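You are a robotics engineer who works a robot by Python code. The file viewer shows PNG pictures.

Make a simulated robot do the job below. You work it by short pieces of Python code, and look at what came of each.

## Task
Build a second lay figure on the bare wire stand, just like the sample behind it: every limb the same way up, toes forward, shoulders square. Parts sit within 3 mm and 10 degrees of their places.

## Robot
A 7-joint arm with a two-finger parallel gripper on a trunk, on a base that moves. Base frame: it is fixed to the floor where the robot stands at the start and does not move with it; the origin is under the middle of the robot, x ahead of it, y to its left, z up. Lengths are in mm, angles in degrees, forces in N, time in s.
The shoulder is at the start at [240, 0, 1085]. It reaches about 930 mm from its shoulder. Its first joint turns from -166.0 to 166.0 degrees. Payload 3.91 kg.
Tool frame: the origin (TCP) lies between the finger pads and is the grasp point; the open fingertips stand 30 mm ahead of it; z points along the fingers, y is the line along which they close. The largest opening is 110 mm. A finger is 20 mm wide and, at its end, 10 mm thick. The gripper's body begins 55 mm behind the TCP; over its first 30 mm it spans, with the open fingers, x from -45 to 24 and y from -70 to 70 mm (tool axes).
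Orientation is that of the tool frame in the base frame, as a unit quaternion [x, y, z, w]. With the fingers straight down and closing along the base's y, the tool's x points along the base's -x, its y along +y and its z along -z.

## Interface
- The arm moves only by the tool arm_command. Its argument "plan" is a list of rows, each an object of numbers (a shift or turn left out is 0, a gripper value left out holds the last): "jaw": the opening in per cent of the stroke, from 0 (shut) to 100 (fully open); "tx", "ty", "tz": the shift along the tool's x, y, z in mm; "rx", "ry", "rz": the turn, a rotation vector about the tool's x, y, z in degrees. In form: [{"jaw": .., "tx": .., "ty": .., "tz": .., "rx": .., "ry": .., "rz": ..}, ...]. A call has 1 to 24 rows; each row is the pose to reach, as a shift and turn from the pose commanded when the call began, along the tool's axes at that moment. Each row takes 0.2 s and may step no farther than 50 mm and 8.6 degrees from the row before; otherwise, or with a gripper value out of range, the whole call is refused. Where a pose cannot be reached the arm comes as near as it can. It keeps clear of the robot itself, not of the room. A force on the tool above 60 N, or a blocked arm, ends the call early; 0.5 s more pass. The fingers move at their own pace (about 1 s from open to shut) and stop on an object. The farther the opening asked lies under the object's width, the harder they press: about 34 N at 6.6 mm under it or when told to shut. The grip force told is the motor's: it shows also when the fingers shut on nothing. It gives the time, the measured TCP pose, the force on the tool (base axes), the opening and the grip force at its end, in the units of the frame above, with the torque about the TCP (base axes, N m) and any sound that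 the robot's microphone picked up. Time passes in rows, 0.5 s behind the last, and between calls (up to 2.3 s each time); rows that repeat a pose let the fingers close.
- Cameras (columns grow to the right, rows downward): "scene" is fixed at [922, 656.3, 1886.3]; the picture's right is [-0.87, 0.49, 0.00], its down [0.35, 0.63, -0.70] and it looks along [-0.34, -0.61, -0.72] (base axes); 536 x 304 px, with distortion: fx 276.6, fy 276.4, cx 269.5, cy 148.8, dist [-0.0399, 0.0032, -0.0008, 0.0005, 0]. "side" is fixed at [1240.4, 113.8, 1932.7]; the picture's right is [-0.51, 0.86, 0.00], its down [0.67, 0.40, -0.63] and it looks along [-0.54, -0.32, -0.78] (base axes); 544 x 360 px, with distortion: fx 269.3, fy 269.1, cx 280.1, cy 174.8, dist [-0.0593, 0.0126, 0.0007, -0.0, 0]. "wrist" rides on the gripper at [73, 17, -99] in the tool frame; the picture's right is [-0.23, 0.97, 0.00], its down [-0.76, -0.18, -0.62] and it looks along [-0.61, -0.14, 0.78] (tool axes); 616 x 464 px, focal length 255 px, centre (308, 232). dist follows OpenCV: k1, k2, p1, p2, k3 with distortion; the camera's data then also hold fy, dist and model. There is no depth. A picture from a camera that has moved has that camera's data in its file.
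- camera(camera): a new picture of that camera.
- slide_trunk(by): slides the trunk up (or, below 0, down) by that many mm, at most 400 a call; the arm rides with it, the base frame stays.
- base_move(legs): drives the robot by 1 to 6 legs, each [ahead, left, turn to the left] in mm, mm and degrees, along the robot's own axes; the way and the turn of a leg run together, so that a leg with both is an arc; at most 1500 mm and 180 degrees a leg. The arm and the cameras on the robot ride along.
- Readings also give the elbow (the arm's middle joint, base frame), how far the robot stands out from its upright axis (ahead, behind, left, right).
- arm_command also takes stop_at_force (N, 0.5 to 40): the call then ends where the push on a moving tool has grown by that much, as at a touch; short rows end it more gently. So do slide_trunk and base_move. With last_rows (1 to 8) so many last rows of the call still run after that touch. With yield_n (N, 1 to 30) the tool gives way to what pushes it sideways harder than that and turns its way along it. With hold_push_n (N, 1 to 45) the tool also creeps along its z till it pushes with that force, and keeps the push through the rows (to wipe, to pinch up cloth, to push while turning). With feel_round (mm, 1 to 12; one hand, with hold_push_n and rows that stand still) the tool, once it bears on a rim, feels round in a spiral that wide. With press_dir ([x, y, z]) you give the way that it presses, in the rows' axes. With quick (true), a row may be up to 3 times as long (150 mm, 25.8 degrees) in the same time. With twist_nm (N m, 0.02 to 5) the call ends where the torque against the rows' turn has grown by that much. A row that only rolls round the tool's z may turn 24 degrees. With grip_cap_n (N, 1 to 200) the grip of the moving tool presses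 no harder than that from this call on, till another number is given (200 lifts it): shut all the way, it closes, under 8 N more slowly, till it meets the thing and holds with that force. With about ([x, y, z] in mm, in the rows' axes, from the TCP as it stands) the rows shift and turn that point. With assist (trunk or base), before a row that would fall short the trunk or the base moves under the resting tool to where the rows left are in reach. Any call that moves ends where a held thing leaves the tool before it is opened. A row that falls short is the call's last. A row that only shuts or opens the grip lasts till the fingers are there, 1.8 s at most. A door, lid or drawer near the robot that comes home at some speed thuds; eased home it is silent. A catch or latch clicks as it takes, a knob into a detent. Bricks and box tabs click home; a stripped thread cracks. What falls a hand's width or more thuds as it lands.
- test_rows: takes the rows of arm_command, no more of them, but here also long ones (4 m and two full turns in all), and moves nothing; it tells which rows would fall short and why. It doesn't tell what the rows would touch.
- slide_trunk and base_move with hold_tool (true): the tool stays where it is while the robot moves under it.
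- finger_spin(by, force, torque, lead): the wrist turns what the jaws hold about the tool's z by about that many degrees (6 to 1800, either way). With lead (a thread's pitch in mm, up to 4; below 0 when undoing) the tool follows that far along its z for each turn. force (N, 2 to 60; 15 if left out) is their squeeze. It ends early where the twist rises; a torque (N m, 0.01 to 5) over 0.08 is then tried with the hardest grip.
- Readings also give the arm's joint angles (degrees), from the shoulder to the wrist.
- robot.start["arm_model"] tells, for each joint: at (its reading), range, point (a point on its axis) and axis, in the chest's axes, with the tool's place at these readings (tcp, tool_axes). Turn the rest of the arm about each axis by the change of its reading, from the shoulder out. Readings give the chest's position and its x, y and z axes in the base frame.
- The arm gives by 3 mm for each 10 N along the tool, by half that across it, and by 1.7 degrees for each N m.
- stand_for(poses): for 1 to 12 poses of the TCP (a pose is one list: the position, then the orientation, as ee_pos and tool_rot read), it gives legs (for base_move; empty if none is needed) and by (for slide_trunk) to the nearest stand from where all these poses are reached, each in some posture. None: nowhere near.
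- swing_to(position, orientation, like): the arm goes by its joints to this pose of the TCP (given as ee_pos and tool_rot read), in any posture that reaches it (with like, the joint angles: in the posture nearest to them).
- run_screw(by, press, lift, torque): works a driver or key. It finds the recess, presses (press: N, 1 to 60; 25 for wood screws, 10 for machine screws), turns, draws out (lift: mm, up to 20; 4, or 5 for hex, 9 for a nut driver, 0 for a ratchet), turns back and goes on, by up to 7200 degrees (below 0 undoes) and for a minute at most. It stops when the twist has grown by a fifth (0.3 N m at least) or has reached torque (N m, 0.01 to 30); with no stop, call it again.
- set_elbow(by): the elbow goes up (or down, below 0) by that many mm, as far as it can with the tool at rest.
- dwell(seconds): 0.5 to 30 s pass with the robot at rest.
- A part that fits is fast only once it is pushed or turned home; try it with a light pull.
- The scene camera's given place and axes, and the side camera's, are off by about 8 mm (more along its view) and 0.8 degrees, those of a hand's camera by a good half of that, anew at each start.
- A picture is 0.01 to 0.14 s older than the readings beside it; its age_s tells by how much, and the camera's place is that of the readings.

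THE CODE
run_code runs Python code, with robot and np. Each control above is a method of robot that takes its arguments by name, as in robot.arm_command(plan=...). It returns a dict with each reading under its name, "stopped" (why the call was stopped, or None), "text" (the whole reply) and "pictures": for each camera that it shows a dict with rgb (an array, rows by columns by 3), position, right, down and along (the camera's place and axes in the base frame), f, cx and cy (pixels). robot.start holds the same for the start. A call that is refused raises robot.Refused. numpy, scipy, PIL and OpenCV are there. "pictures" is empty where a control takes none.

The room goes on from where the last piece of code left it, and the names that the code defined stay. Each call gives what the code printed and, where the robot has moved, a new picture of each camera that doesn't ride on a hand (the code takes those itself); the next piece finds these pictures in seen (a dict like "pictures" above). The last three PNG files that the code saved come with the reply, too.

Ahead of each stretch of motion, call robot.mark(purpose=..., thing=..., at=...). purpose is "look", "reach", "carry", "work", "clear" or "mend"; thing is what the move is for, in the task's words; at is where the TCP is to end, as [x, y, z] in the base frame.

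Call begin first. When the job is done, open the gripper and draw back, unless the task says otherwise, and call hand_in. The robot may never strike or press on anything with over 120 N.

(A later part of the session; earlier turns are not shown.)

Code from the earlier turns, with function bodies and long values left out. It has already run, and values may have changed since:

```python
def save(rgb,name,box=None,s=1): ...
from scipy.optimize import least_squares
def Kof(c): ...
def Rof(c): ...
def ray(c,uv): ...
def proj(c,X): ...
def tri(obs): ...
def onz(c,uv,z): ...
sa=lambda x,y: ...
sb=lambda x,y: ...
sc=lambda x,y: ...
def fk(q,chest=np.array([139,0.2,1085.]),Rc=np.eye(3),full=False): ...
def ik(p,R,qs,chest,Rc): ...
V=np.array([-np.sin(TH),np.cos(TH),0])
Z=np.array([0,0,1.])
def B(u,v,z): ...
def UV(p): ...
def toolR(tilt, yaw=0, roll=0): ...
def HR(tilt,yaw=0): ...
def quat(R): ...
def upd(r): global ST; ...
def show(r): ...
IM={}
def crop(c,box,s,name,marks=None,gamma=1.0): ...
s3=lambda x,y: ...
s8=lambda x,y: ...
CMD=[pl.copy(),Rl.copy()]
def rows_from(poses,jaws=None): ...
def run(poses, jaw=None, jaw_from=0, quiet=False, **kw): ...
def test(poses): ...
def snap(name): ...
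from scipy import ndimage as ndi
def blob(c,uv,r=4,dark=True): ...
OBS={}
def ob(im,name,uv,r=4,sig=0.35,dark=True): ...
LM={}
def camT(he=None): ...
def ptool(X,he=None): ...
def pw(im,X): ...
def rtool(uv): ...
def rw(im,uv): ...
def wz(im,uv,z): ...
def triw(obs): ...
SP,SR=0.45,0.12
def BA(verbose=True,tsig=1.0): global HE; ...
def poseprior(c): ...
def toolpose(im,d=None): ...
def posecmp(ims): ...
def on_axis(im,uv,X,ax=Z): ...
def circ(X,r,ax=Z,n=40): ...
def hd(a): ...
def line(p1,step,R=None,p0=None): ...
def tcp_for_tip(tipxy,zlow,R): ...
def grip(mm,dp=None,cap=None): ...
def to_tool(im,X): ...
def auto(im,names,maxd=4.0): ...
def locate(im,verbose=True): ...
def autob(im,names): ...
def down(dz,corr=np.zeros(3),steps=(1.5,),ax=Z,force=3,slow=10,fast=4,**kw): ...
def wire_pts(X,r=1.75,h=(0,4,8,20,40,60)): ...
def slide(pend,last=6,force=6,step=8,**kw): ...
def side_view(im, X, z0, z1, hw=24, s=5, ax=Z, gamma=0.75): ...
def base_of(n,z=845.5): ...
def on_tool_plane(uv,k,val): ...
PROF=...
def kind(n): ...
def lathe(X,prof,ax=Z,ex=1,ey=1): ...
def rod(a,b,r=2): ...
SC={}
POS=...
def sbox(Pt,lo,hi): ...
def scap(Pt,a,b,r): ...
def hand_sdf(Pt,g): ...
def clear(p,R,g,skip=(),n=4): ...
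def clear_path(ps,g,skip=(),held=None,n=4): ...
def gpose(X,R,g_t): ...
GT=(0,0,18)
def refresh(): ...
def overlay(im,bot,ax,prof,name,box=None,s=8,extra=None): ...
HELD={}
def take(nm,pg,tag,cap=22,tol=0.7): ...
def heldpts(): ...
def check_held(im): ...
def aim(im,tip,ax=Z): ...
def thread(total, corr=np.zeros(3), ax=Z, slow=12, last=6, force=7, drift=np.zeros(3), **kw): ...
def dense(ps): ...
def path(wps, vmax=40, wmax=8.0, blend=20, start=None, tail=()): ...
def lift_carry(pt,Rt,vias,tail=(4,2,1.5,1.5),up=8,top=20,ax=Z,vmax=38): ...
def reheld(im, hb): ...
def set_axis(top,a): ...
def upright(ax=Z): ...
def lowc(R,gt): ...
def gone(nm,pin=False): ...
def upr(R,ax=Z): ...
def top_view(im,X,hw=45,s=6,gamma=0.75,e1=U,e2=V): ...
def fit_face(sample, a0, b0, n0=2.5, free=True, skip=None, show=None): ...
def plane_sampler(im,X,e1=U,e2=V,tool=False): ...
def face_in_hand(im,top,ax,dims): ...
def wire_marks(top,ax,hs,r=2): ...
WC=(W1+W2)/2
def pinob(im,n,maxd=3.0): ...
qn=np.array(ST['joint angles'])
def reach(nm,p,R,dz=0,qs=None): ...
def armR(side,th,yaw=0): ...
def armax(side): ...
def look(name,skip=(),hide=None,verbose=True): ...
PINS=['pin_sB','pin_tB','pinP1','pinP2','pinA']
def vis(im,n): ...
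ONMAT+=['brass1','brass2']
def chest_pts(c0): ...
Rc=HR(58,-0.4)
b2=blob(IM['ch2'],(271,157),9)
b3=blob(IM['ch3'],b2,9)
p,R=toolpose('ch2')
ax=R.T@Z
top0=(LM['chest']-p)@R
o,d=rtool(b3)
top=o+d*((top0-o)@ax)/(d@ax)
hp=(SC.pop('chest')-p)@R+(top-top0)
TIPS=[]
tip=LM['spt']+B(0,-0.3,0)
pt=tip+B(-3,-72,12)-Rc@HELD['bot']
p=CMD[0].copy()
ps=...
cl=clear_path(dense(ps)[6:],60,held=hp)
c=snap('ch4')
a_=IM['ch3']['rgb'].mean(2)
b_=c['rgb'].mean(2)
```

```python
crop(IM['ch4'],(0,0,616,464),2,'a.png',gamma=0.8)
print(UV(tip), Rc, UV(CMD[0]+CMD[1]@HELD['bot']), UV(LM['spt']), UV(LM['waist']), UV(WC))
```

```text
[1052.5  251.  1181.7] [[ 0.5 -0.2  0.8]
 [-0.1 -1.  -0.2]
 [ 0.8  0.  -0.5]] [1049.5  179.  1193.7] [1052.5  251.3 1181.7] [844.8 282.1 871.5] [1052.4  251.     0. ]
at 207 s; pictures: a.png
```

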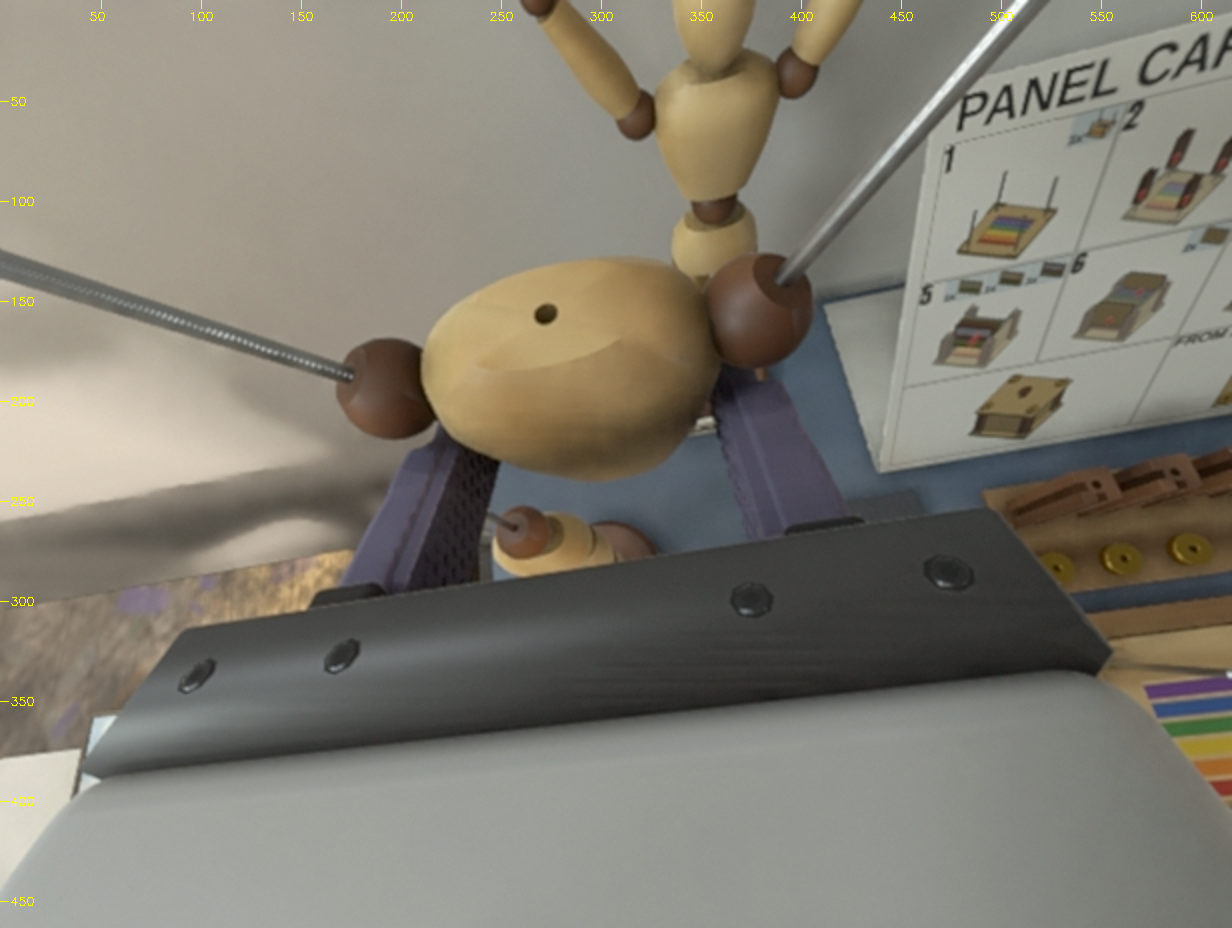

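```python
p,R=toolpose('ch4');print(UV(p-IM['ch4']['cp']), [k for k in OBS if k[0]=='ch4'])
wt=B(1052.4,251,1091)
print('waist px',pw('ch4',wt),'tip px',pw('ch4',tip),'bot px',ptool(HELD['bot']))
for off in [(-3,-72,12),(-3,-40,12),(0,-25,10),(0,-15,8),(0,0,3.5)]:
    pp=tip+B(*off)-Rc@HELD['bot']
    print(off,[ptool((X-pp)@Rc).round(0).tolist() for X in (tip,tip-30*Z,tip-60*Z,wt,LM['brass1'],LM['brass2'])])
crop(IM['ch4'],(215,225,335,305),9,'a.png',marks=[pw('ch4',wt+h*Z) for h in (0,20,40,60,90)],gamma=0.8)
```

```text
[ 0.1  1.5 -0.1] []
waist px [257.5 265.5] tip px [211.2 241.4] bot px [305.9 220.8]
(-3, -72, 12) [[209.0, 242.0], [229.0, 252.0], [244.0, 259.0], [256.0, 266.0], [527.0, 286.0], [561.0, 281.0]]
(-3, -40, 12) [[252.0, 234.0], [267.0, 245.0], [277.0, 254.0], [286.0, 261.0], [548.0, 283.0], [583.0, 278.0]]
(0, -25, 10) [[272.0, 233.0], [284.0, 245.0], [293.0, 254.0], [300.0, 261.0], [560.0, 283.0], [595.0, 278.0]]
(0, -15, 8) [[286.0, 229.0], [296.0, 242.0], [304.0, 251.0], [309.0, 259.0], [568.0, 282.0], [603.0, 277.0]]
(0, 0, 3.5) [[307.0, 223.0], [314.0, 237.0], [320.0, 247.0], [324.0, 255.0], [581.0, 280.0], [617.0, 275.0]]
at 207 s; pictures: a.png
```

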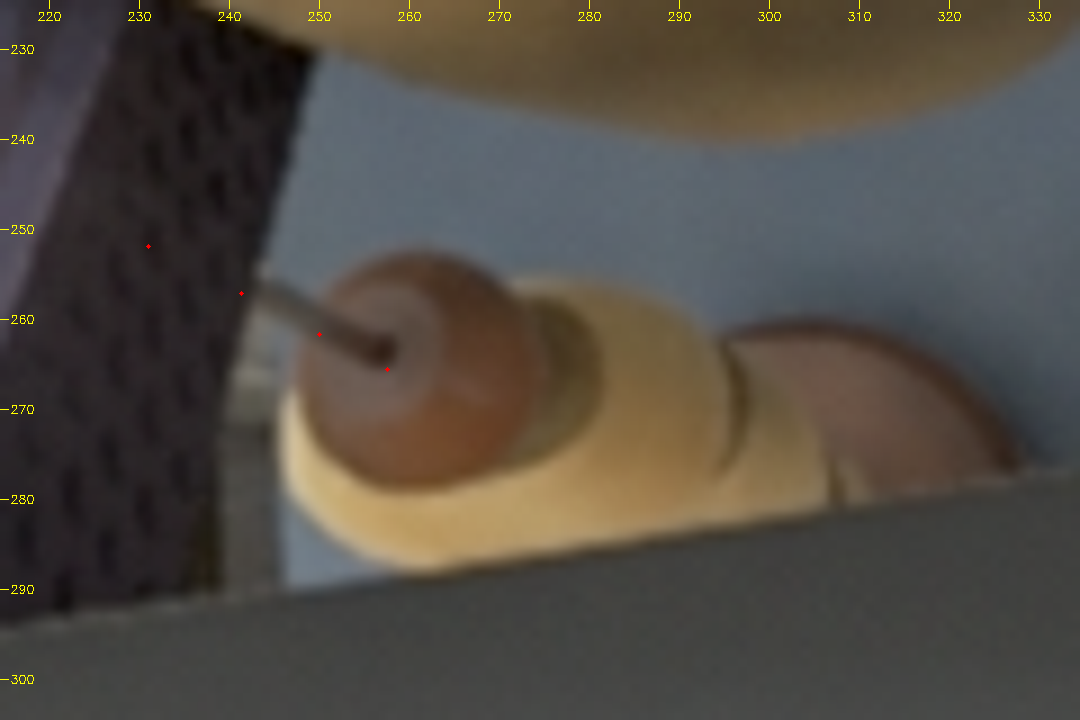

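```python
LM['wtop']=B(1052.4,251.1,1091)
print(ob('ch4','wtop',(256.7,263.6),0,0.4))
crop(IM['ch4'],(510,255,616,305),10,'b.png',gamma=0.8)
print(ob('ch4','brass1',(528,283),0,0.6), ob('ch4','brass2',(561.5,278.5),0,0.6))
p,R=locate('ch4')
print(np.degrees(SR), UV(LM['brass1']),UV(LM['brass2']))
print({k:v for k,v in OBS.items() if k[1].startswith('brass')})
print('bottom true - cmd',UV(p+R@HELD['bot']-(CMD[0]+CMD[1]@HELD['bot'])),'axis',100*UV(R@HELD['ax']))
```

```text
[256.7 263.6]
[528. 283.] [561.5 278.5]
ch4 true-cmd [-1.4, 1.19, -0.9] rot [0.1, 0.18, -0.11] {'wtop': 0.3, 'brass1': 0.4, 'brass2': 0.3}
6.875493541569878 [1001.6 -123.7  858. ] [1001.3 -173.1  858.6]
{('wa4', 'brass1'): (array([558.5, 240.8]), 0.5), ('pv2', 'brass1'): (array([585.9,  91.1]), 0.8), ('fB5', 'brass1'): (array([598.9,  43. ]), 0.6), ('look1', 'brass1'): (array([559.9,  87.6]), 0.6), ('fA1', 'brass1'): (array([ 79.8, 194.8]), 0.7), ('wa4', 'brass2'): (array([593.3, 239.1]), 0.5), ('fA1', 'brass2'): (array([ 29.4, 192.3]), 0.7), ('wa5', 'brass1'): (array([561.9, 257.8]), 0.5), ('wa5', 'brass2'): (array([597. , 256.4]), 0.5), ('ch1', 'brass1'): (array([551.6, 190. ]), 0.35), ('ch4', 'brass1'): (array([528., 283.]), 0.6), ('ch4', 'brass2'): (array([561.5, 278.5]), 0.6)}
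bottom true - cmd [-1.5  1.2 -1. ] axis [  0.2  -0.2 100. ]
at 207 s; pictures: b.png
```

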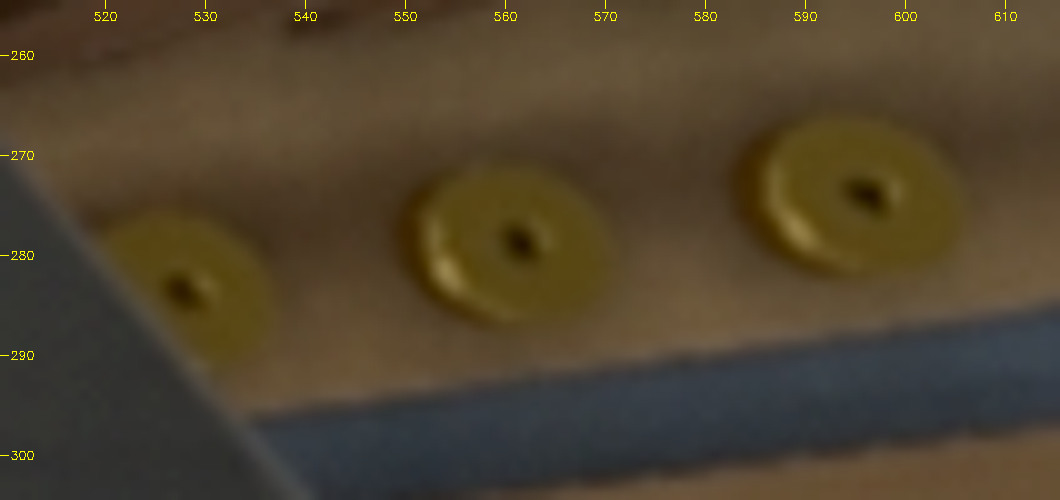

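```python
tip=LM['spt'].copy()
pt=tip+4*Z-Rc@HELD['bot']+B(0.7,-0.3,0)
robot.mark(purpose='carry',thing='chest onto the spine wire',at=(pt-94*Z).round(0).tolist())
ps=path([(pt+B(0,-6,8),Rc,22),(pt,Rc,8)],blend=8,tail=(2,1.5,1.5))
print([UV(p+R@HELD['bot']-tip).round(1).tolist() for p,R in ps])
r=run(ps)
snap('ch5');check_held('ch5')
wt=LM['wtop']
crop(IM['ch5'],(270,205,390,285),9,'a.png',marks=[pw('ch5',wt+h*Z) for h in (0,20,40,60,90)],gamma=0.8)
crop(IM['ch5'],(510,255,616,305),10,'b.png',marks=[pw('ch5',LM['brass1'])],gamma=0.8)
print(pw('ch5',wt),pw('ch5',LM['brass1']))
```

```text
[[-2.4, -61.7, 12.0], [-1.3, -42.5, 12.0], [-0.3, -23.3, 12.0], [0.6, -6.6, 11.1], [0.7, -3.3, 8.0], [0.7, -2.1, 6.4], [0.7, -1.2, 5.2], [0.7, -0.3, 4.0]]
t 209.3 stop None uvz [1038.8  251.4 1217.5] F [-0.3  0.  -1.5] M [-0.01, 0.01, 0.01] grip 60.2 28.2 q [-52.1  98.5  74.5  87.1 107.9  53.3 -29.8] elbow [ 538.4  366.5 1227.4] chest [258.5, -15.2, 1163.4]
    ["joints allow a turn about the tool's z of: [200.0, -180.0]"]
   meas-cmd [ 1.   0.4 -1.5] [0.05, 0.12, -0.14]
held bore moved px [0.07, -0.07]
[324.5 256. ] [581.6 279.9]
at 209 s; pictures: scene, side, a.png, b.png
```

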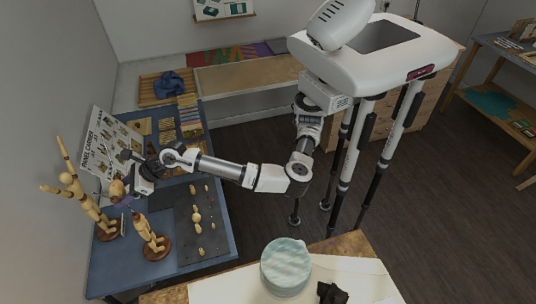

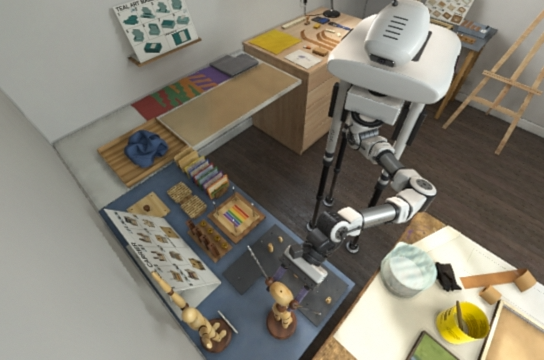

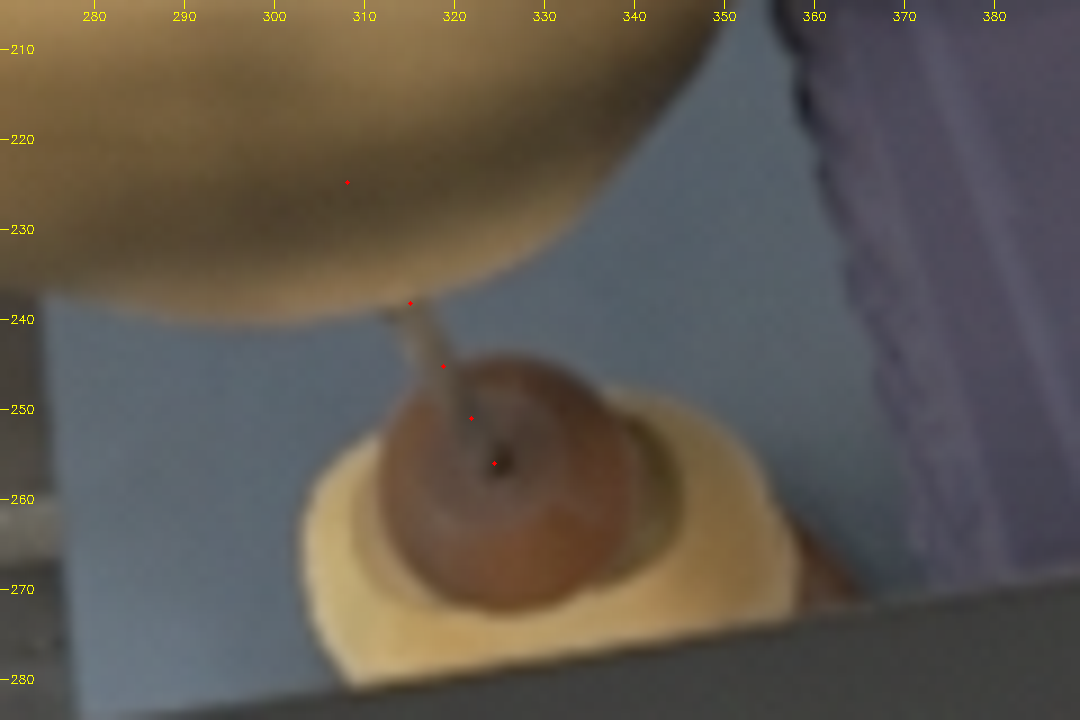

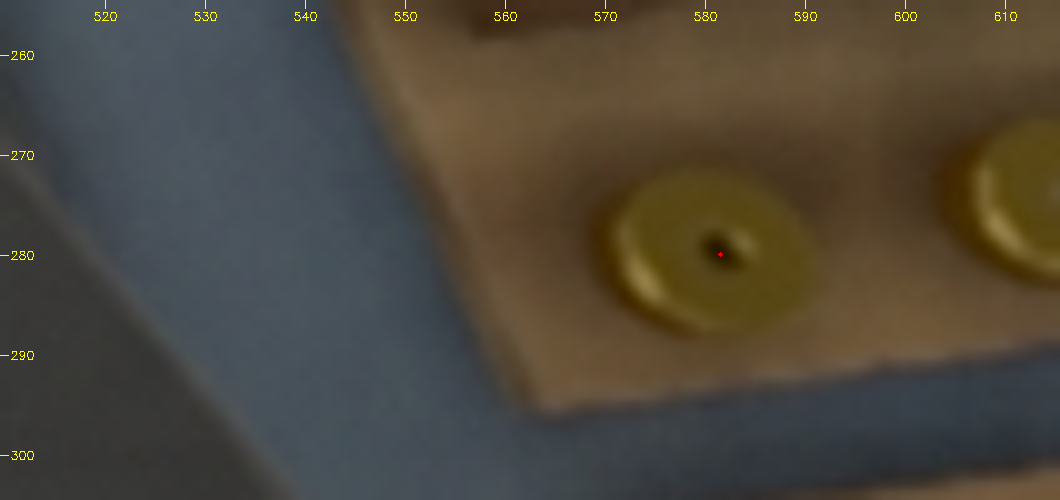

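```python
ob('ch5','wtop',(324.2,255.1),0,0.4);ob('ch5','brass1',(581.4,279.3),0,0.5)
p,R=locate('ch5');lat,al=aim('ch5',tip)
```

```text
ch5 true-cmd [0.0, 0.59, -0.89] rot [0.03, 0.16, -0.06] {'wtop': 0.2, 'brass1': 0.0}
tip - bottom: lateral [-0.61, -0.27, 0.0] along -3.1 axis [0.2, -0.0, 100.0]
at 209 s; pictures: none, as the robot has not moved
```

```python
r=thread(95.0,corr=0.85*lat,slow=10.5,last=6,force=7)
snap('ch6');check_held('ch6')
crop(IM['ch6'],(0,0,616,330),2,'a.png',gamma=0.8)
```

```text
t 215.1 stop None uvz [1037.1  252.4 1127. ] F [ 0.1 -0.3  5.2] M [-0.04, -0.09, -0.02] grip 60.2 28.1 q [-54.4  91.9  81.1  92.4 117.6  47.4 -35.4] elbow [ 530.4  379.2 1177.2] chest [260.7, -16.1, 1160.4]
    ["joints allow a turn about the tool's z of: [230.0, -180.0]"]
   meas-cmd [-0.1  1.7  3. ] [0.03, -0.03, -0.15]
bottom at [1052.7  250.7 1090.7]
held bore moved px [0.44, -1.0]
at 215 s; pictures: scene, side, a.png
```

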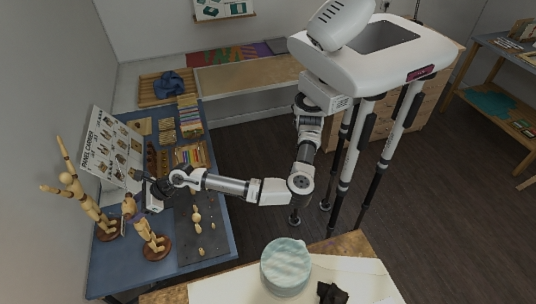

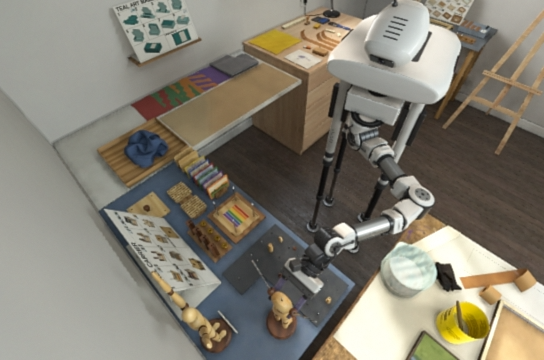

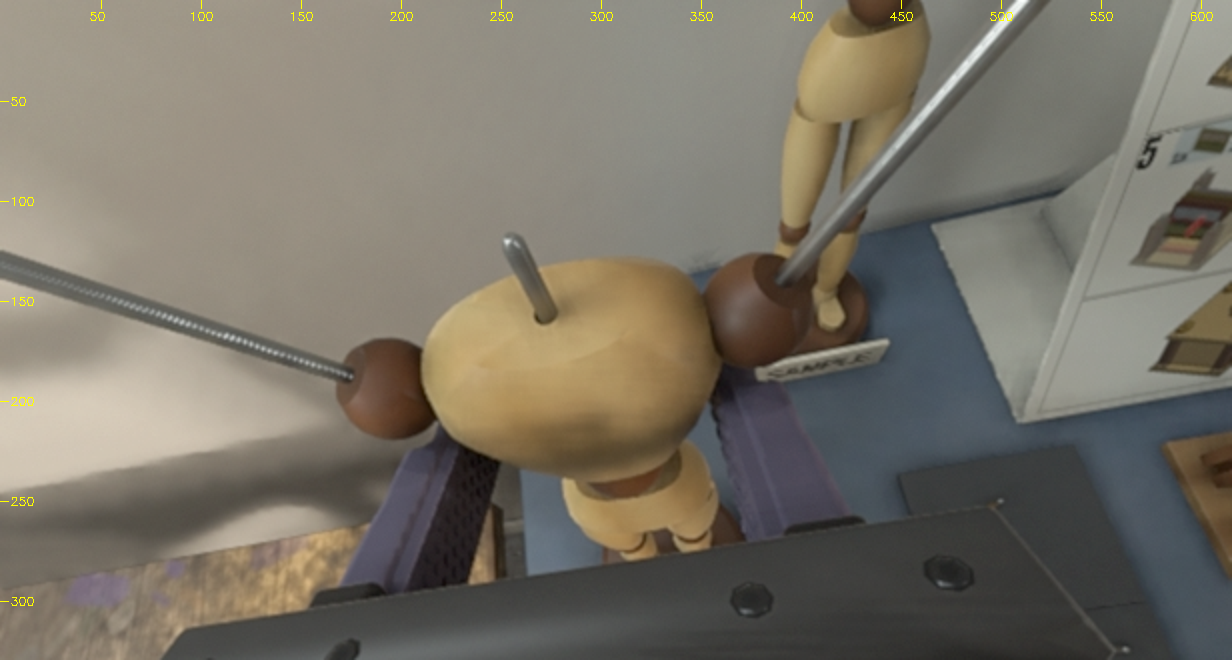

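```python
crop(IM['ch6'],(230,100,310,180),12,'a.png',gamma=0.8,marks=[pw('ch6',tip),ptool(HELD['top'])])
p,R=toolpose('ch6');print('chest top (reading)',UV(p+R@HELD['top']),pw('ch6',tip))
ch=np.array([258.5,-15.2,1163.4])-75*Z
for nm,side in (('upperB',1),('upperA',-1)):
  for th in (50,55):
    for yaw in (0,8,-8):
        R=HR(th,yaw);X=POS[nm]+20*Z;pg=gpose(X,R,GT)
        print(nm,th,yaw,'low',round(X[2]+lowc(R,np.array(GT,float)),1),clear(pg,R,38,skip=(nm,'mat')))
print({k:UV(v).round(1).tolist() for k,v in POS.items()})
print(qn)
```

```text
chest top (reading) [1052.1  251.6 1161.1] [252.2 114.8]
upperB 50 0 low 850.1 [(-1.0, 'head', 'finger'), (17.8, 'handB', 'body'), (19.2, 'pin6', 'finger'), (37.6, 'pin3', 'finger')]
upperB 50 8 low 850.1 [(-2.0, 'head', 'finger'), (18.3, 'handB', 'body'), (18.6, 'pin6', 'finger'), (33.5, 'pin3', 'body')]
upperB 50 -8 low 850.1 [(0.1, 'head', 'finger'), (16.8, 'pin6', 'finger'), (18.2, 'handB', 'body'), (34.2, 'pin4', 'body')]
upperB 55 0 low 850.4 [(-1.0, 'head', 'finger'), (15.1, 'handB', 'body'), (19.2, 'pin6', 'finger'), (33.4, 'pin3', 'body')]
upperB 55 8 low 850.4 [(-2.0, 'head', 'finger'), (15.3, 'handB', 'finger'), (18.6, 'pin6', 'finger'), (29.7, 'pin3', 'body')]
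upperB 55 -8 low 850.4 [(0.3, 'head', 'finger'), (15.5, 'handB', 'body'), (16.4, 'pin6', 'finger'), (30.5, 'pin4', 'body')]
upperA 50 0 low 850.1 [(17.7, 'handA', 'body'), (18.0, 'pin_thighA', 'finger'), (18.6, 'pin_sA', 'finger'), (35.5, 'elbowA', 'body')]
upperA 50 8 low 850.1 [(15.4, 'pin_thighA', 'finger'), (18.2, 'handA', 'body'), (18.2, 'pin_sA', 'finger'), (33.6, 'pin0', 'body')]
upperA 50 -8 low 850.1 [(16.1, 'pin_sA', 'finger'), (17.6, 'pin_thighA', 'finger'), (18.1, 'handA', 'body'), (34.4, 'pin1', 'body')]
upperA 55 0 low 850.4 [(15.0, 'handA', 'body'), (18.0, 'pin_thighA', 'finger'), (18.6, 'pin_sA', 'finger'), (29.2, 'elbowA', 'body')]
upperA 55 8 low 850.4 [(15.1, 'pin_thighA', 'finger'), (15.2, 'handA', 'finger'), (18.2, 'pin_sA', 'finger'), (29.9, 'pin0', 'body')]
upperA 55 -8 low 850.4 [(15.4, 'handA', 'body'), (15.7, 'pin_sA', 'finger'), (17.6, 'pin_thighA', 'finger'), (29.6, 'elbowA', 'body')]
{'shinA': [882.0, 81.3, 845.5], 'shinB': [942.7, 330.8, 845.5], 'thighA': [881.7, -18.3, 845.5], 'thighB': [942.9, 281.2, 845.5], 'upperA': [882.1, 31.2, 845.5], 'upperB': [882.5, 231.3, 845.5], 'foreA': [882.3, 131.3, 845.5], 'head': [881.6, 181.2, 845.5], 'waist': [844.6, 282.2, 845.5], 'kneeA': [932.8, 3.5, 845.5], 'kneeB': [819.9, 144.0, 845.5], 'elbowA': [808.7, 101.2, 845.5], 'elbowB': [933.9, 133.8, 845.5], 'foreB': [882.6, 331.4, 845.5], 'handA': [822.3, 32.0, 845.5], 'handB': [822.8, 232.0, 845.5]}
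[-37.  100.7  79.2  62.4  91.4  80.2 -14.3]
at 215 s; pictures: a.png
```

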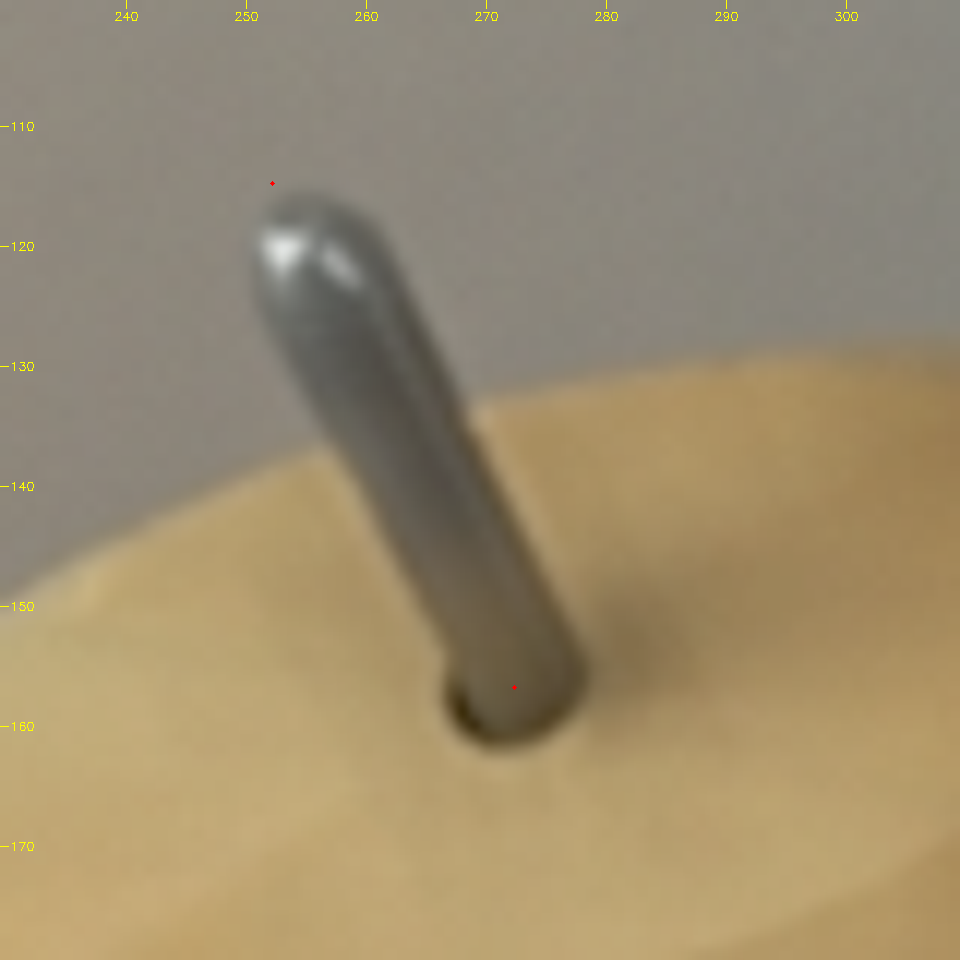

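```python
o,d=rtool((255.2,118.8));A=np.array([d,-HELD['ax']]).T;t=np.linalg.lstsq(A,HELD['top']-o,rcond=None)[0];print('protrusion',t[1],np.linalg.norm(A@t-(HELD['top']-o)))
for th in (25,40,55):
    for yaw in (-30,-15,0,15,30):
        R=HR(th,yaw);X=POS['head']+27*Z;pg=gpose(X,R,GT)
        print('head',th,yaw,clear(pg,R,47,skip=('head','mat'),n=3))
for th in (50,):
    for yaw in (-30,-15,0,15,30):
        R=HR(th,yaw);X=POS['upperB']+20*Z;pg=gpose(X,R,GT)
        print('upB',th,yaw,clear(pg,R,31,skip=('upperB','mat'),n=3))
C0=B(1052.4,251.1,1092.8)
SC['chestF']=chest_pts(C0)
SC['headF']=lathe(C0+68.3*Z,PROF['head'])
for th in (45,50,55):
    R=armR(1,th);root=C0+44*V+62.7*Z
    print(th,clear(gpose(root+20*armax(1),R,GT),R,32,n=4))
SC.pop('headF')
print(list(IM.keys()))
```

```text
protrusion 19.161882364790362 0.7179987637951915
head 25 -30 [(-0.3, 'upperB', 'finger'), (6.2, 'foreA', 'finger'), (39.7, 'pin2', 'finger')]
head 25 -15 [(1.3, 'upperB', 'finger'), (5.8, 'foreA', 'finger'), (43.0, 'pin2', 'finger')]
head 25 0 [(3.3, 'upperB', 'finger'), (5.5, 'foreA', 'finger'), (35.4, 'elbowB', 'finger')]
head 25 15 [(3.6, 'upperB', 'finger'), (3.7, 'foreA', 'finger'), (30.4, 'elbowB', 'finger')]
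head 25 30 [(2.8, 'foreA', 'finger'), (4.2, 'upperB', 'finger'), (29.5, 'elbowB', 'finger')]
head 40 -30 [(-1.8, 'upperB', 'finger'), (5.7, 'foreA', 'finger'), (24.0, 'handB', 'body')]
head 40 -15 [(1.1, 'upperB', 'finger'), (6.1, 'foreA', 'finger'), (27.8, 'handB', 'body')]
head 40 0 [(3.3, 'upperB', 'finger'), (5.7, 'foreA', 'finger'), (32.7, 'handB', 'finger')]
head 40 15 [(3.3, 'foreA', 'finger'), (3.8, 'upperB', 'finger'), (30.7, 'handB', 'finger')]
head 40 30 [(0.1, 'foreA', 'finger'), (3.8, 'upperB', 'finger'), (30.2, 'elbowB', 'finger')]
head 55 -30 [(-2.8, 'upperB', 'finger'), (5.6, 'handB', 'body'), (6.0, 'foreA', 'finger')]
head 55 -15 [(1.0, 'upperB', 'finger'), (6.2, 'foreA', 'finger'), (16.1, 'handB', 'body')]
head 55 0 [(3.7, 'upperB', 'finger'), (5.9, 'foreA', 'finger'), (22.0, 'handB', 'body')]
head 55 15 [(3.1, 'foreA', 'finger'), (4.0, 'upperB', 'finger'), (25.9, 'handB', 'finger')]
head 55 30 [(-0.9, 'foreA', 'finger'), (4.0, 'upperB', 'finger'), (22.4, 'pin2', 'body')]
upB 50 -30 [(2.9, 'head', 'finger'), (13.3, 'handB', 'finger'), (17.8, 'pin6', 'finger')]
upB 50 -15 [(4.3, 'head', 'finger'), (17.1, 'handB', 'finger'), (18.4, 'pin6', 'finger')]
upB 50 0 [(2.3, 'head', 'finger'), (17.8, 'handB', 'body'), (22.7, 'pin6', 'finger')]
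upB 50 15 [(0.2, 'head', 'finger'), (16.8, 'handB', 'finger'), (21.2, 'pin6', 'finger')]
upB 50 30 [(-3.7, 'head', 'finger'), (13.0, 'handB', 'finger'), (20.4, 'pin6', 'finger')]
45 [(8.4, 'headF', 'finger'), (11.2, 'chestF', 'finger'), (20.8, 'spine', 'finger'), (79.7, 'waistF', 'finger')]
50 [(8.4, 'headF', 'finger'), (11.6, 'chestF', 'finger'), (21.0, 'spine', 'finger'), (79.9, 'waistF', 'finger')]
55 [(8.5, 'headF', 'finger'), (12.1, 'chestF', 'finger'), (21.4, 'spine', 'finger'), (80.2, 'waistF', 'finger')]
['look1', 'fB1', 'W0', 'fB2', 'fB3', 'fB4', 'fB5', 'fB6', 'fB7', 'fB8', 'fB9', 'fB10', 'fB11', 'fA1', 'fA2', 'fA3', 'fA4', 'fA5', 'fA6', 'fA7', 'sB1', 'sB2', 'sB3', 'sB4', 'sB5', 'sB6', 'sA2', 'sA3', 'sA4', 'sA5', 'sA6', 'kB2', 'kB3', 'kB4', 'kB5', 'tA2', 'tA3', 'tA4', 'tA5', 'kA2', 'kA3', 'kA4', 'kA5', 'tB2', 'tB3', 'tB4', 'tB5', 'pv2', 'pv3', 'pv4', 'pv5', 'pv6', 'pv7', 'wa1', 'wa2', 'wa3', 'wa4', 'wa5', 'wa6', 'ch1', 'ch2', 'ch3', 'ch4', 'ch5', 'ch6']
at 215 s; pictures: none, as the robot has not moved
```

```python
Rh=HR(50,0)
POS['head']=B(882.3,181.3,845.5);SC['head']=lathe(POS['head'],PROF['head'])
pg=gpose(POS['head']+27*Z,Rh,GT)
p0=CMD[0]+2*Z;zt=CMD[1][:,2]
w1=p0-zt*52
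ps1=line(p0-zt*10,5,p0=p0)
ps2=path([(w1,Rc,20),(pg+B(20,0,110),Rh),(pg+42*Z,Rh,30),(pg,Rh,12)],start=(p0-zt*10,Rc),blend=25,tail=(4,2,1.5))
print(len(ps1),len(ps2));print([UV(p).round(0).tolist() for p,R in ps2])
print(clear_path(dense([(p0,Rc)]+ps1+ps2[:5]),76,n=4))
print(clear_path(dense(ps2[5:]),45.5,n=5))
qn=np.array([-54.4,91.9,81.1,92.4,117.6,47.4,-35.4]);q=reach('head',pg,Rh,75)
test(ps1+ps2)
```

```text
2 17
[[1020.0, 251.0, 1137.0], [1004.0, 251.0, 1146.0], [987.0, 246.0, 1142.0], [967.0, 234.0, 1114.0], [948.0, 221.0, 1085.0], [928.0, 208.0, 1055.0], [909.0, 195.0, 1025.0], [891.0, 184.0, 995.0], [881.0, 181.0, 968.0], [873.0, 181.0, 941.0], [869.0, 181.0, 922.0], [869.0, 181.0, 910.0], [869.0, 181.0, 898.0], [869.0, 181.0, 892.0], [869.0, 181.0, 888.0], [869.0, 181.0, 886.0], [869.0, 181.0, 884.0]]
[(5.3, 'chestF', 'finger', 0), (30.1, 'waistF', 'finger', 0), (35.6, 'spine', 'finger', 0), (40.0, 'pelvisF', 'finger', 0)]
[(-5.2, 'chestF', 'finger', 0), (4.1, 'upperB', 'finger', 37), (4.3, 'head', 'finger', 34), (6.6, 'foreA', 'finger', 36), (8.0, 'waistF', 'finger', 2)]
head 75 [-73.  69. 103. 123. 152.  55. -52.] err 0.0 elbow [ 416.   389.7 1024.6] d 405
every row is in reach
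at 215 s; pictures: scene, side
```

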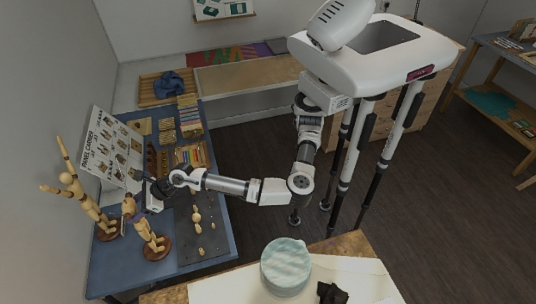

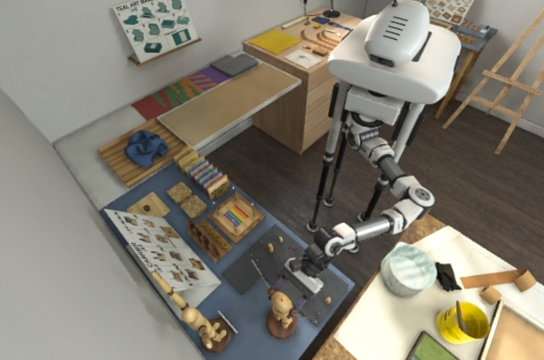

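```python
robot.mark(purpose='clear',thing='chest',at=w1.round(0).tolist())
grip(76,dp=2*Z)
r=run(ps1+ps2[:3])
robot.mark(purpose='reach',thing='head',at=pg.round(0).tolist())
r=run(ps2[3:],jaw=45.5,jaw_from=1)
p,R=look('he2')
print('true-goal',UV(p-pg))
c=IM['he2']
X=POS['head']
m=np.vstack([pw('he2',circ(X+h*Z,r_,Z,28)) for h,r_ in PROF['head']])
crop(c,(150,100,470,330),4,'a.png',marks=m,gamma=0.8)
```

```text
t 216.1 stop None uvz [1037.7  252.3 1125.3] F [0.  0.2 0.2] M [0.02, 0.01, 0.01] grip 75.9 0.0 q [-54.3  91.8  81.1  92.4 117.8  47.4 -35.4] elbow [ 529.2  377.1 1176.4] chest [261.1, -16.1, 1160.2]
    ["joints allow a turn about the tool's z of: [230.0, -180.0]"]
t 217.5 stop None uvz [ 986.5  248.  1140.4] F [1.1 0.  0. ] M [0.01, 0.04, 0.01] grip 75.9 0.1 q [-61.2  92.8  78.9 102.9 117.5  50.9 -38.8] elbow [ 488.6  397.7 1183.3] chest [261.1, -16.0, 1160.2]
    ["joints allow a turn about the tool's z of: [230.0, -180.0]"]
   meas-cmd [-0.6  1.7 -1.5] [0.14, -0.37, -0.06]
t 220.8 stop None uvz [869.7 180.7 882.7] F [ 0.  -0.5 -0.4] M [0.03, 0.03, 0.0] grip 46.1 0.0 q [-71.9  72.3 104.8 123.3 152.5  53.5 -56.1] elbow [ 424.3  397.  1040. ] chest [258.5, -15.6, 1159.1]
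    ["joints allow a turn about the tool's z of: [270.0, -180.0]"]
   meas-cmd [ 1.2 -0.6 -1.4] [0.0, -0.19, 0.03]
he2 true-cmd [0.03, 0.31, -0.5] rot [0.02, -0.16, 0.09] {'elbowB': 0.0, 'foreA': 0.2, 'upperB': 0.2, 'foreB': 0.0, 'pin_sB': 0.2, 'pin_tB': 0.4, 'pinP1': 0.3}
true-goal [ 0.   0.3 -0.5]
at 221 s; pictures: scene, side, a.png
```

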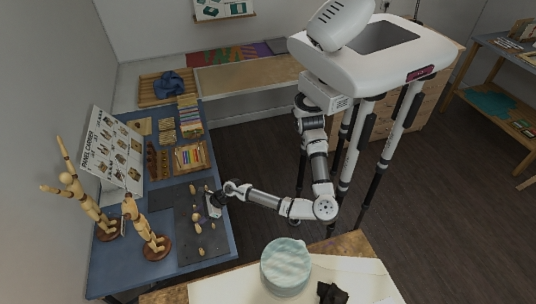

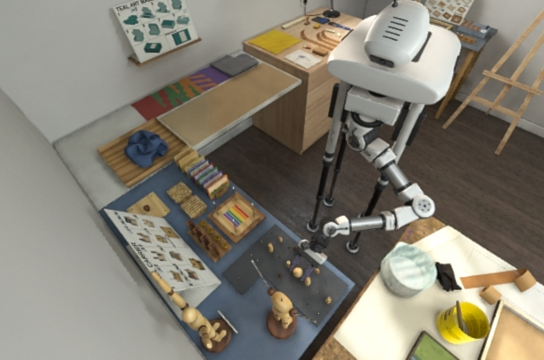

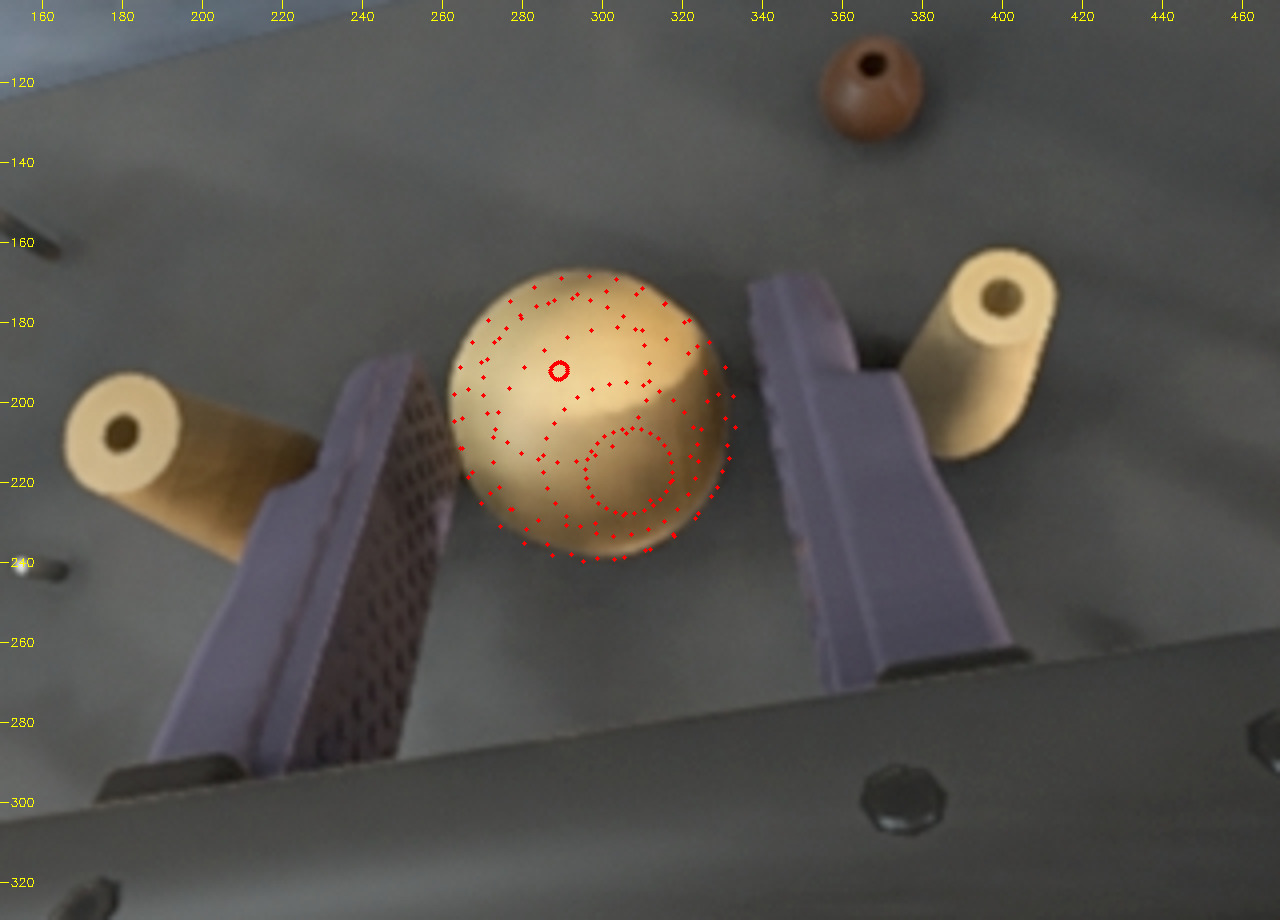

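```python
def edge_circle(im,c0,r0,angs=np.arange(0,360,10),w=5,sign=-1,chn=0):
    g=ndi.gaussian_filter(IM[im]['rgb'].astype(float)[:,:,chn],0.6);pts=[]
    for a in np.radians(angs):
        rr=np.arange(r0-w,r0+w,0.1);d=np.array([np.cos(a),np.sin(a)])
        v=ndi.map_coordinates(g,[c0[1]+rr*d[1],c0[0]+rr*d[0]],order=3);dv=sign*np.gradient(v)
        pts.append(np.array(c0)+rr[np.argmax(dv)]*d)
    pts=np.array(pts)
    r=least_squares(lambda x:np.linalg.norm(pts-x[:2],axis=1)-x[2],[*c0,r0],loss='soft_l1',f_scale=0.4)
    return r.x,pts
ANG=np.r_[np.arange(50,140,8),np.arange(210,330,8)]
e2,_=edge_circle('he2',(296.5,202.5),35.5,ANG);print(e2)
robot.mark(purpose='reach',thing='head',at=pg.round(0).tolist())
grip(0,cap=24)
p,R=look('he3')
e3,pts=edge_circle('he3',(296.5,202.5),35.5,ANG);print(e3)
for im,e in (('he2',e2),('he3',e3)):
    X,dd=on_axis(im,e[:2],POS['head']);print(im,UV(X),dd,UV(wz(im,e[:2],845.5+30)))
crop(IM['he3'],(220,140,380,270),7,'a.png',marks=pts,gamma=0.8)
```

```text
[296.3 202.6  35.4]
t 222.2 stop None uvz [869.7 180.6 882.5] F [ 0.   0.5 -0.1] M [0.01, -0.01, -0.02] grip 34.4 20.8 q [-71.9  72.3 104.9 123.3 152.5  53.5 -56.1] elbow [ 424.3  397.  1040. ] chest [258.5, -15.6, 1159.1]
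    ['mean force: [0.1, -0.03, -0.09]', "joints allow a turn about the tool's z of: [270.0, -180.0]"]
he3 true-cmd [-0.0, -0.04, -1.34] rot [-0.01, -0.13, 0.08] {'elbowB': 0.1, 'foreA': 0.1, 'upperB': 0.1, 'foreB': 0.1, 'pin_sB': 0.2, 'pin_tB': 0.3, 'pinP1': 0.2}
[295.1 202.2  35.7]
he2 [882.3 181.3 877.5] 0.08664427285079734 [883.  181.7 875.5]
he3 [882.3 181.3 877.7] 0.18354891199230908 [883.  181.8 875.5]
at 222 s; pictures: scene, side, a.png
```

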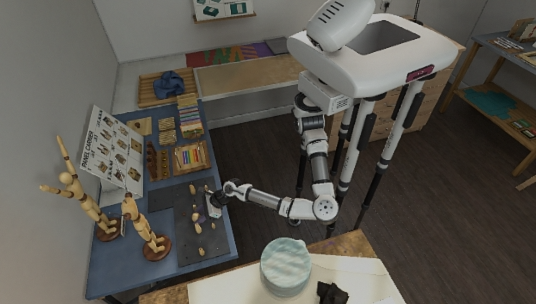

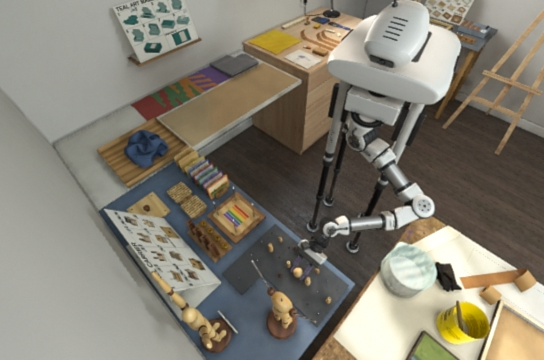

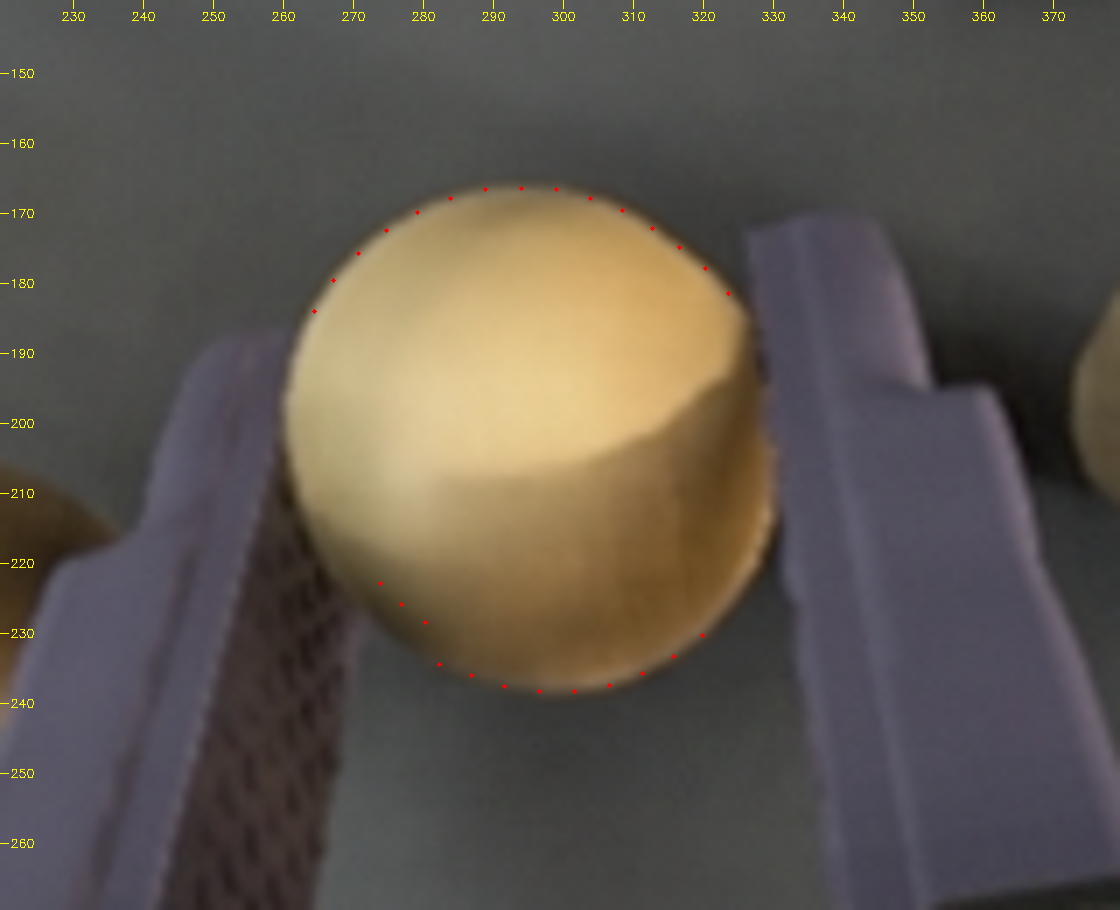

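```python
p,R=toolpose('he3');ax=R.T@Z;bot=(POS['head']-p)@R
HELD.clear();HELD.update(nm='head',ax=ax,bot=bot,top=bot+ax*48,H=48,uv=e3[:2],r=9)
print(bot,ax)
gone('head',True)
tip=B(1052.4,251.1,1180.8)
Rt=upr(Rh)
pt=tip+32*Z-Rt@HELD['bot']
p1=CMD[0].copy()
ps=line(p1+8*Z,4)+path([(p1+28*Z,Rh,12),(p1+B(0,0,90),Rh,30),(pt+B(-75,-15,5),Rt),(pt+B(-15,0,8),Rt,26),(pt,Rt,10)],start=(p1+8*Z,Rh),vmax=40,blend=25,tail=(2,1.5))
print(len(ps),clear_path(dense(ps),35,held=heldpts(),skip=('pin_head','mat'),n=5))
print([UV(p).round(0).tolist() for p,R in ps]);test(ps)
```

```text
[-19.7  -0.   34.5] [ 0.8 -0.  -0.6]
20 [(9.7, 'upperB', 'finger', 0), (12.1, 'foreA', 'finger', 0), (30.6, 'handB', 'body', 0), (32.2, 'spine', 'held', 49), (40.0, 'pin3', 'body', 0)]
[[869.0, 181.0, 888.0], [869.0, 181.0, 892.0], [869.0, 181.0, 899.0], [869.0, 181.0, 913.0], [869.0, 181.0, 938.0], [870.0, 182.0, 967.0], [878.0, 187.0, 1003.0], [891.0, 194.0, 1040.0], [903.0, 201.0, 1077.0], [916.0, 209.0, 1114.0], [928.0, 216.0, 1150.0], [941.0, 223.0, 1187.0], [953.0, 230.0, 1224.0], [971.0, 237.0, 1251.0], [993.0, 243.0, 1256.0], [1015.0, 249.0, 1257.0], [1030.0, 251.0, 1254.0], [1036.0, 251.0, 1252.0], [1037.0, 251.0, 1251.0], [1039.0, 251.0, 1250.0]]
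every row is in reach
at 222 s; pictures: scene, side
```

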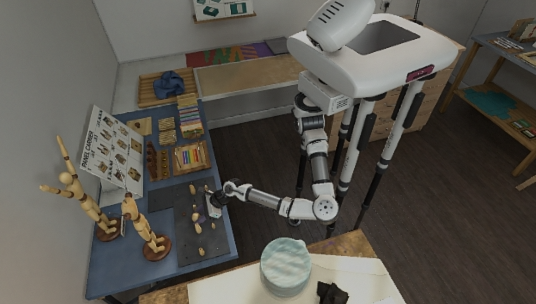

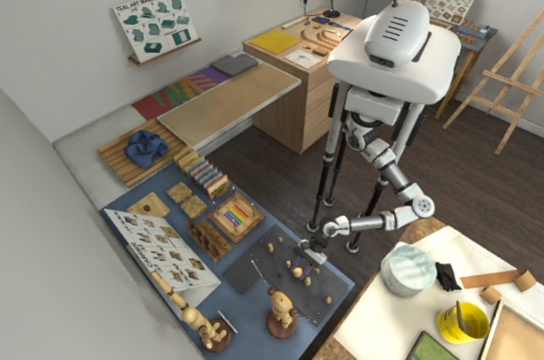

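```python
robot.mark(purpose='carry',thing='head onto the spine wire',at=(pt-51*Z).round(0).tolist())
r=run(ps)
snap('he4')
e4,pts=edge_circle('he4',e3[:2],35.5,np.arange(210,330,8));print(e4)
crop(IM['he4'],(0,0,616,330),2,'b.png',gamma=0.8)
crop(IM['he4'],(240,150,390,290),7,'a.png',marks=np.vstack([pw('he4',np.array([tip,C0+68.3*Z,C0+44*V+62.7*Z,C0-44*V+62.7*Z])),e3[:2]+e3[2]*np.c_[np.cos(np.arange(0,6.28,.2)),np.sin(np.arange(0,6.28,.2))]]),gamma=0.8)
```

```text
t 226.5 stop None uvz [1040.1  250.8 1250.9] F [-0.1 -0.8 -1.2] M [0.0, -0.01, -0.06] grip 34.4 20.4 q [-47.8 103.4  72.5  78.3  98.7  62.8 -23.5] elbow [ 558.1  345.9 1257.8] chest [259.6, -15.0, 1160.3]
    ["joints allow a turn about the tool's z of: [190.0, -150.0]"]
   meas-cmd [ 1.5 -0.2  0.9] [-0.04, -0.11, 0.12]
[294.3 200.7  34.3]
at 227 s; pictures: scene, side, b.png, a.png
```

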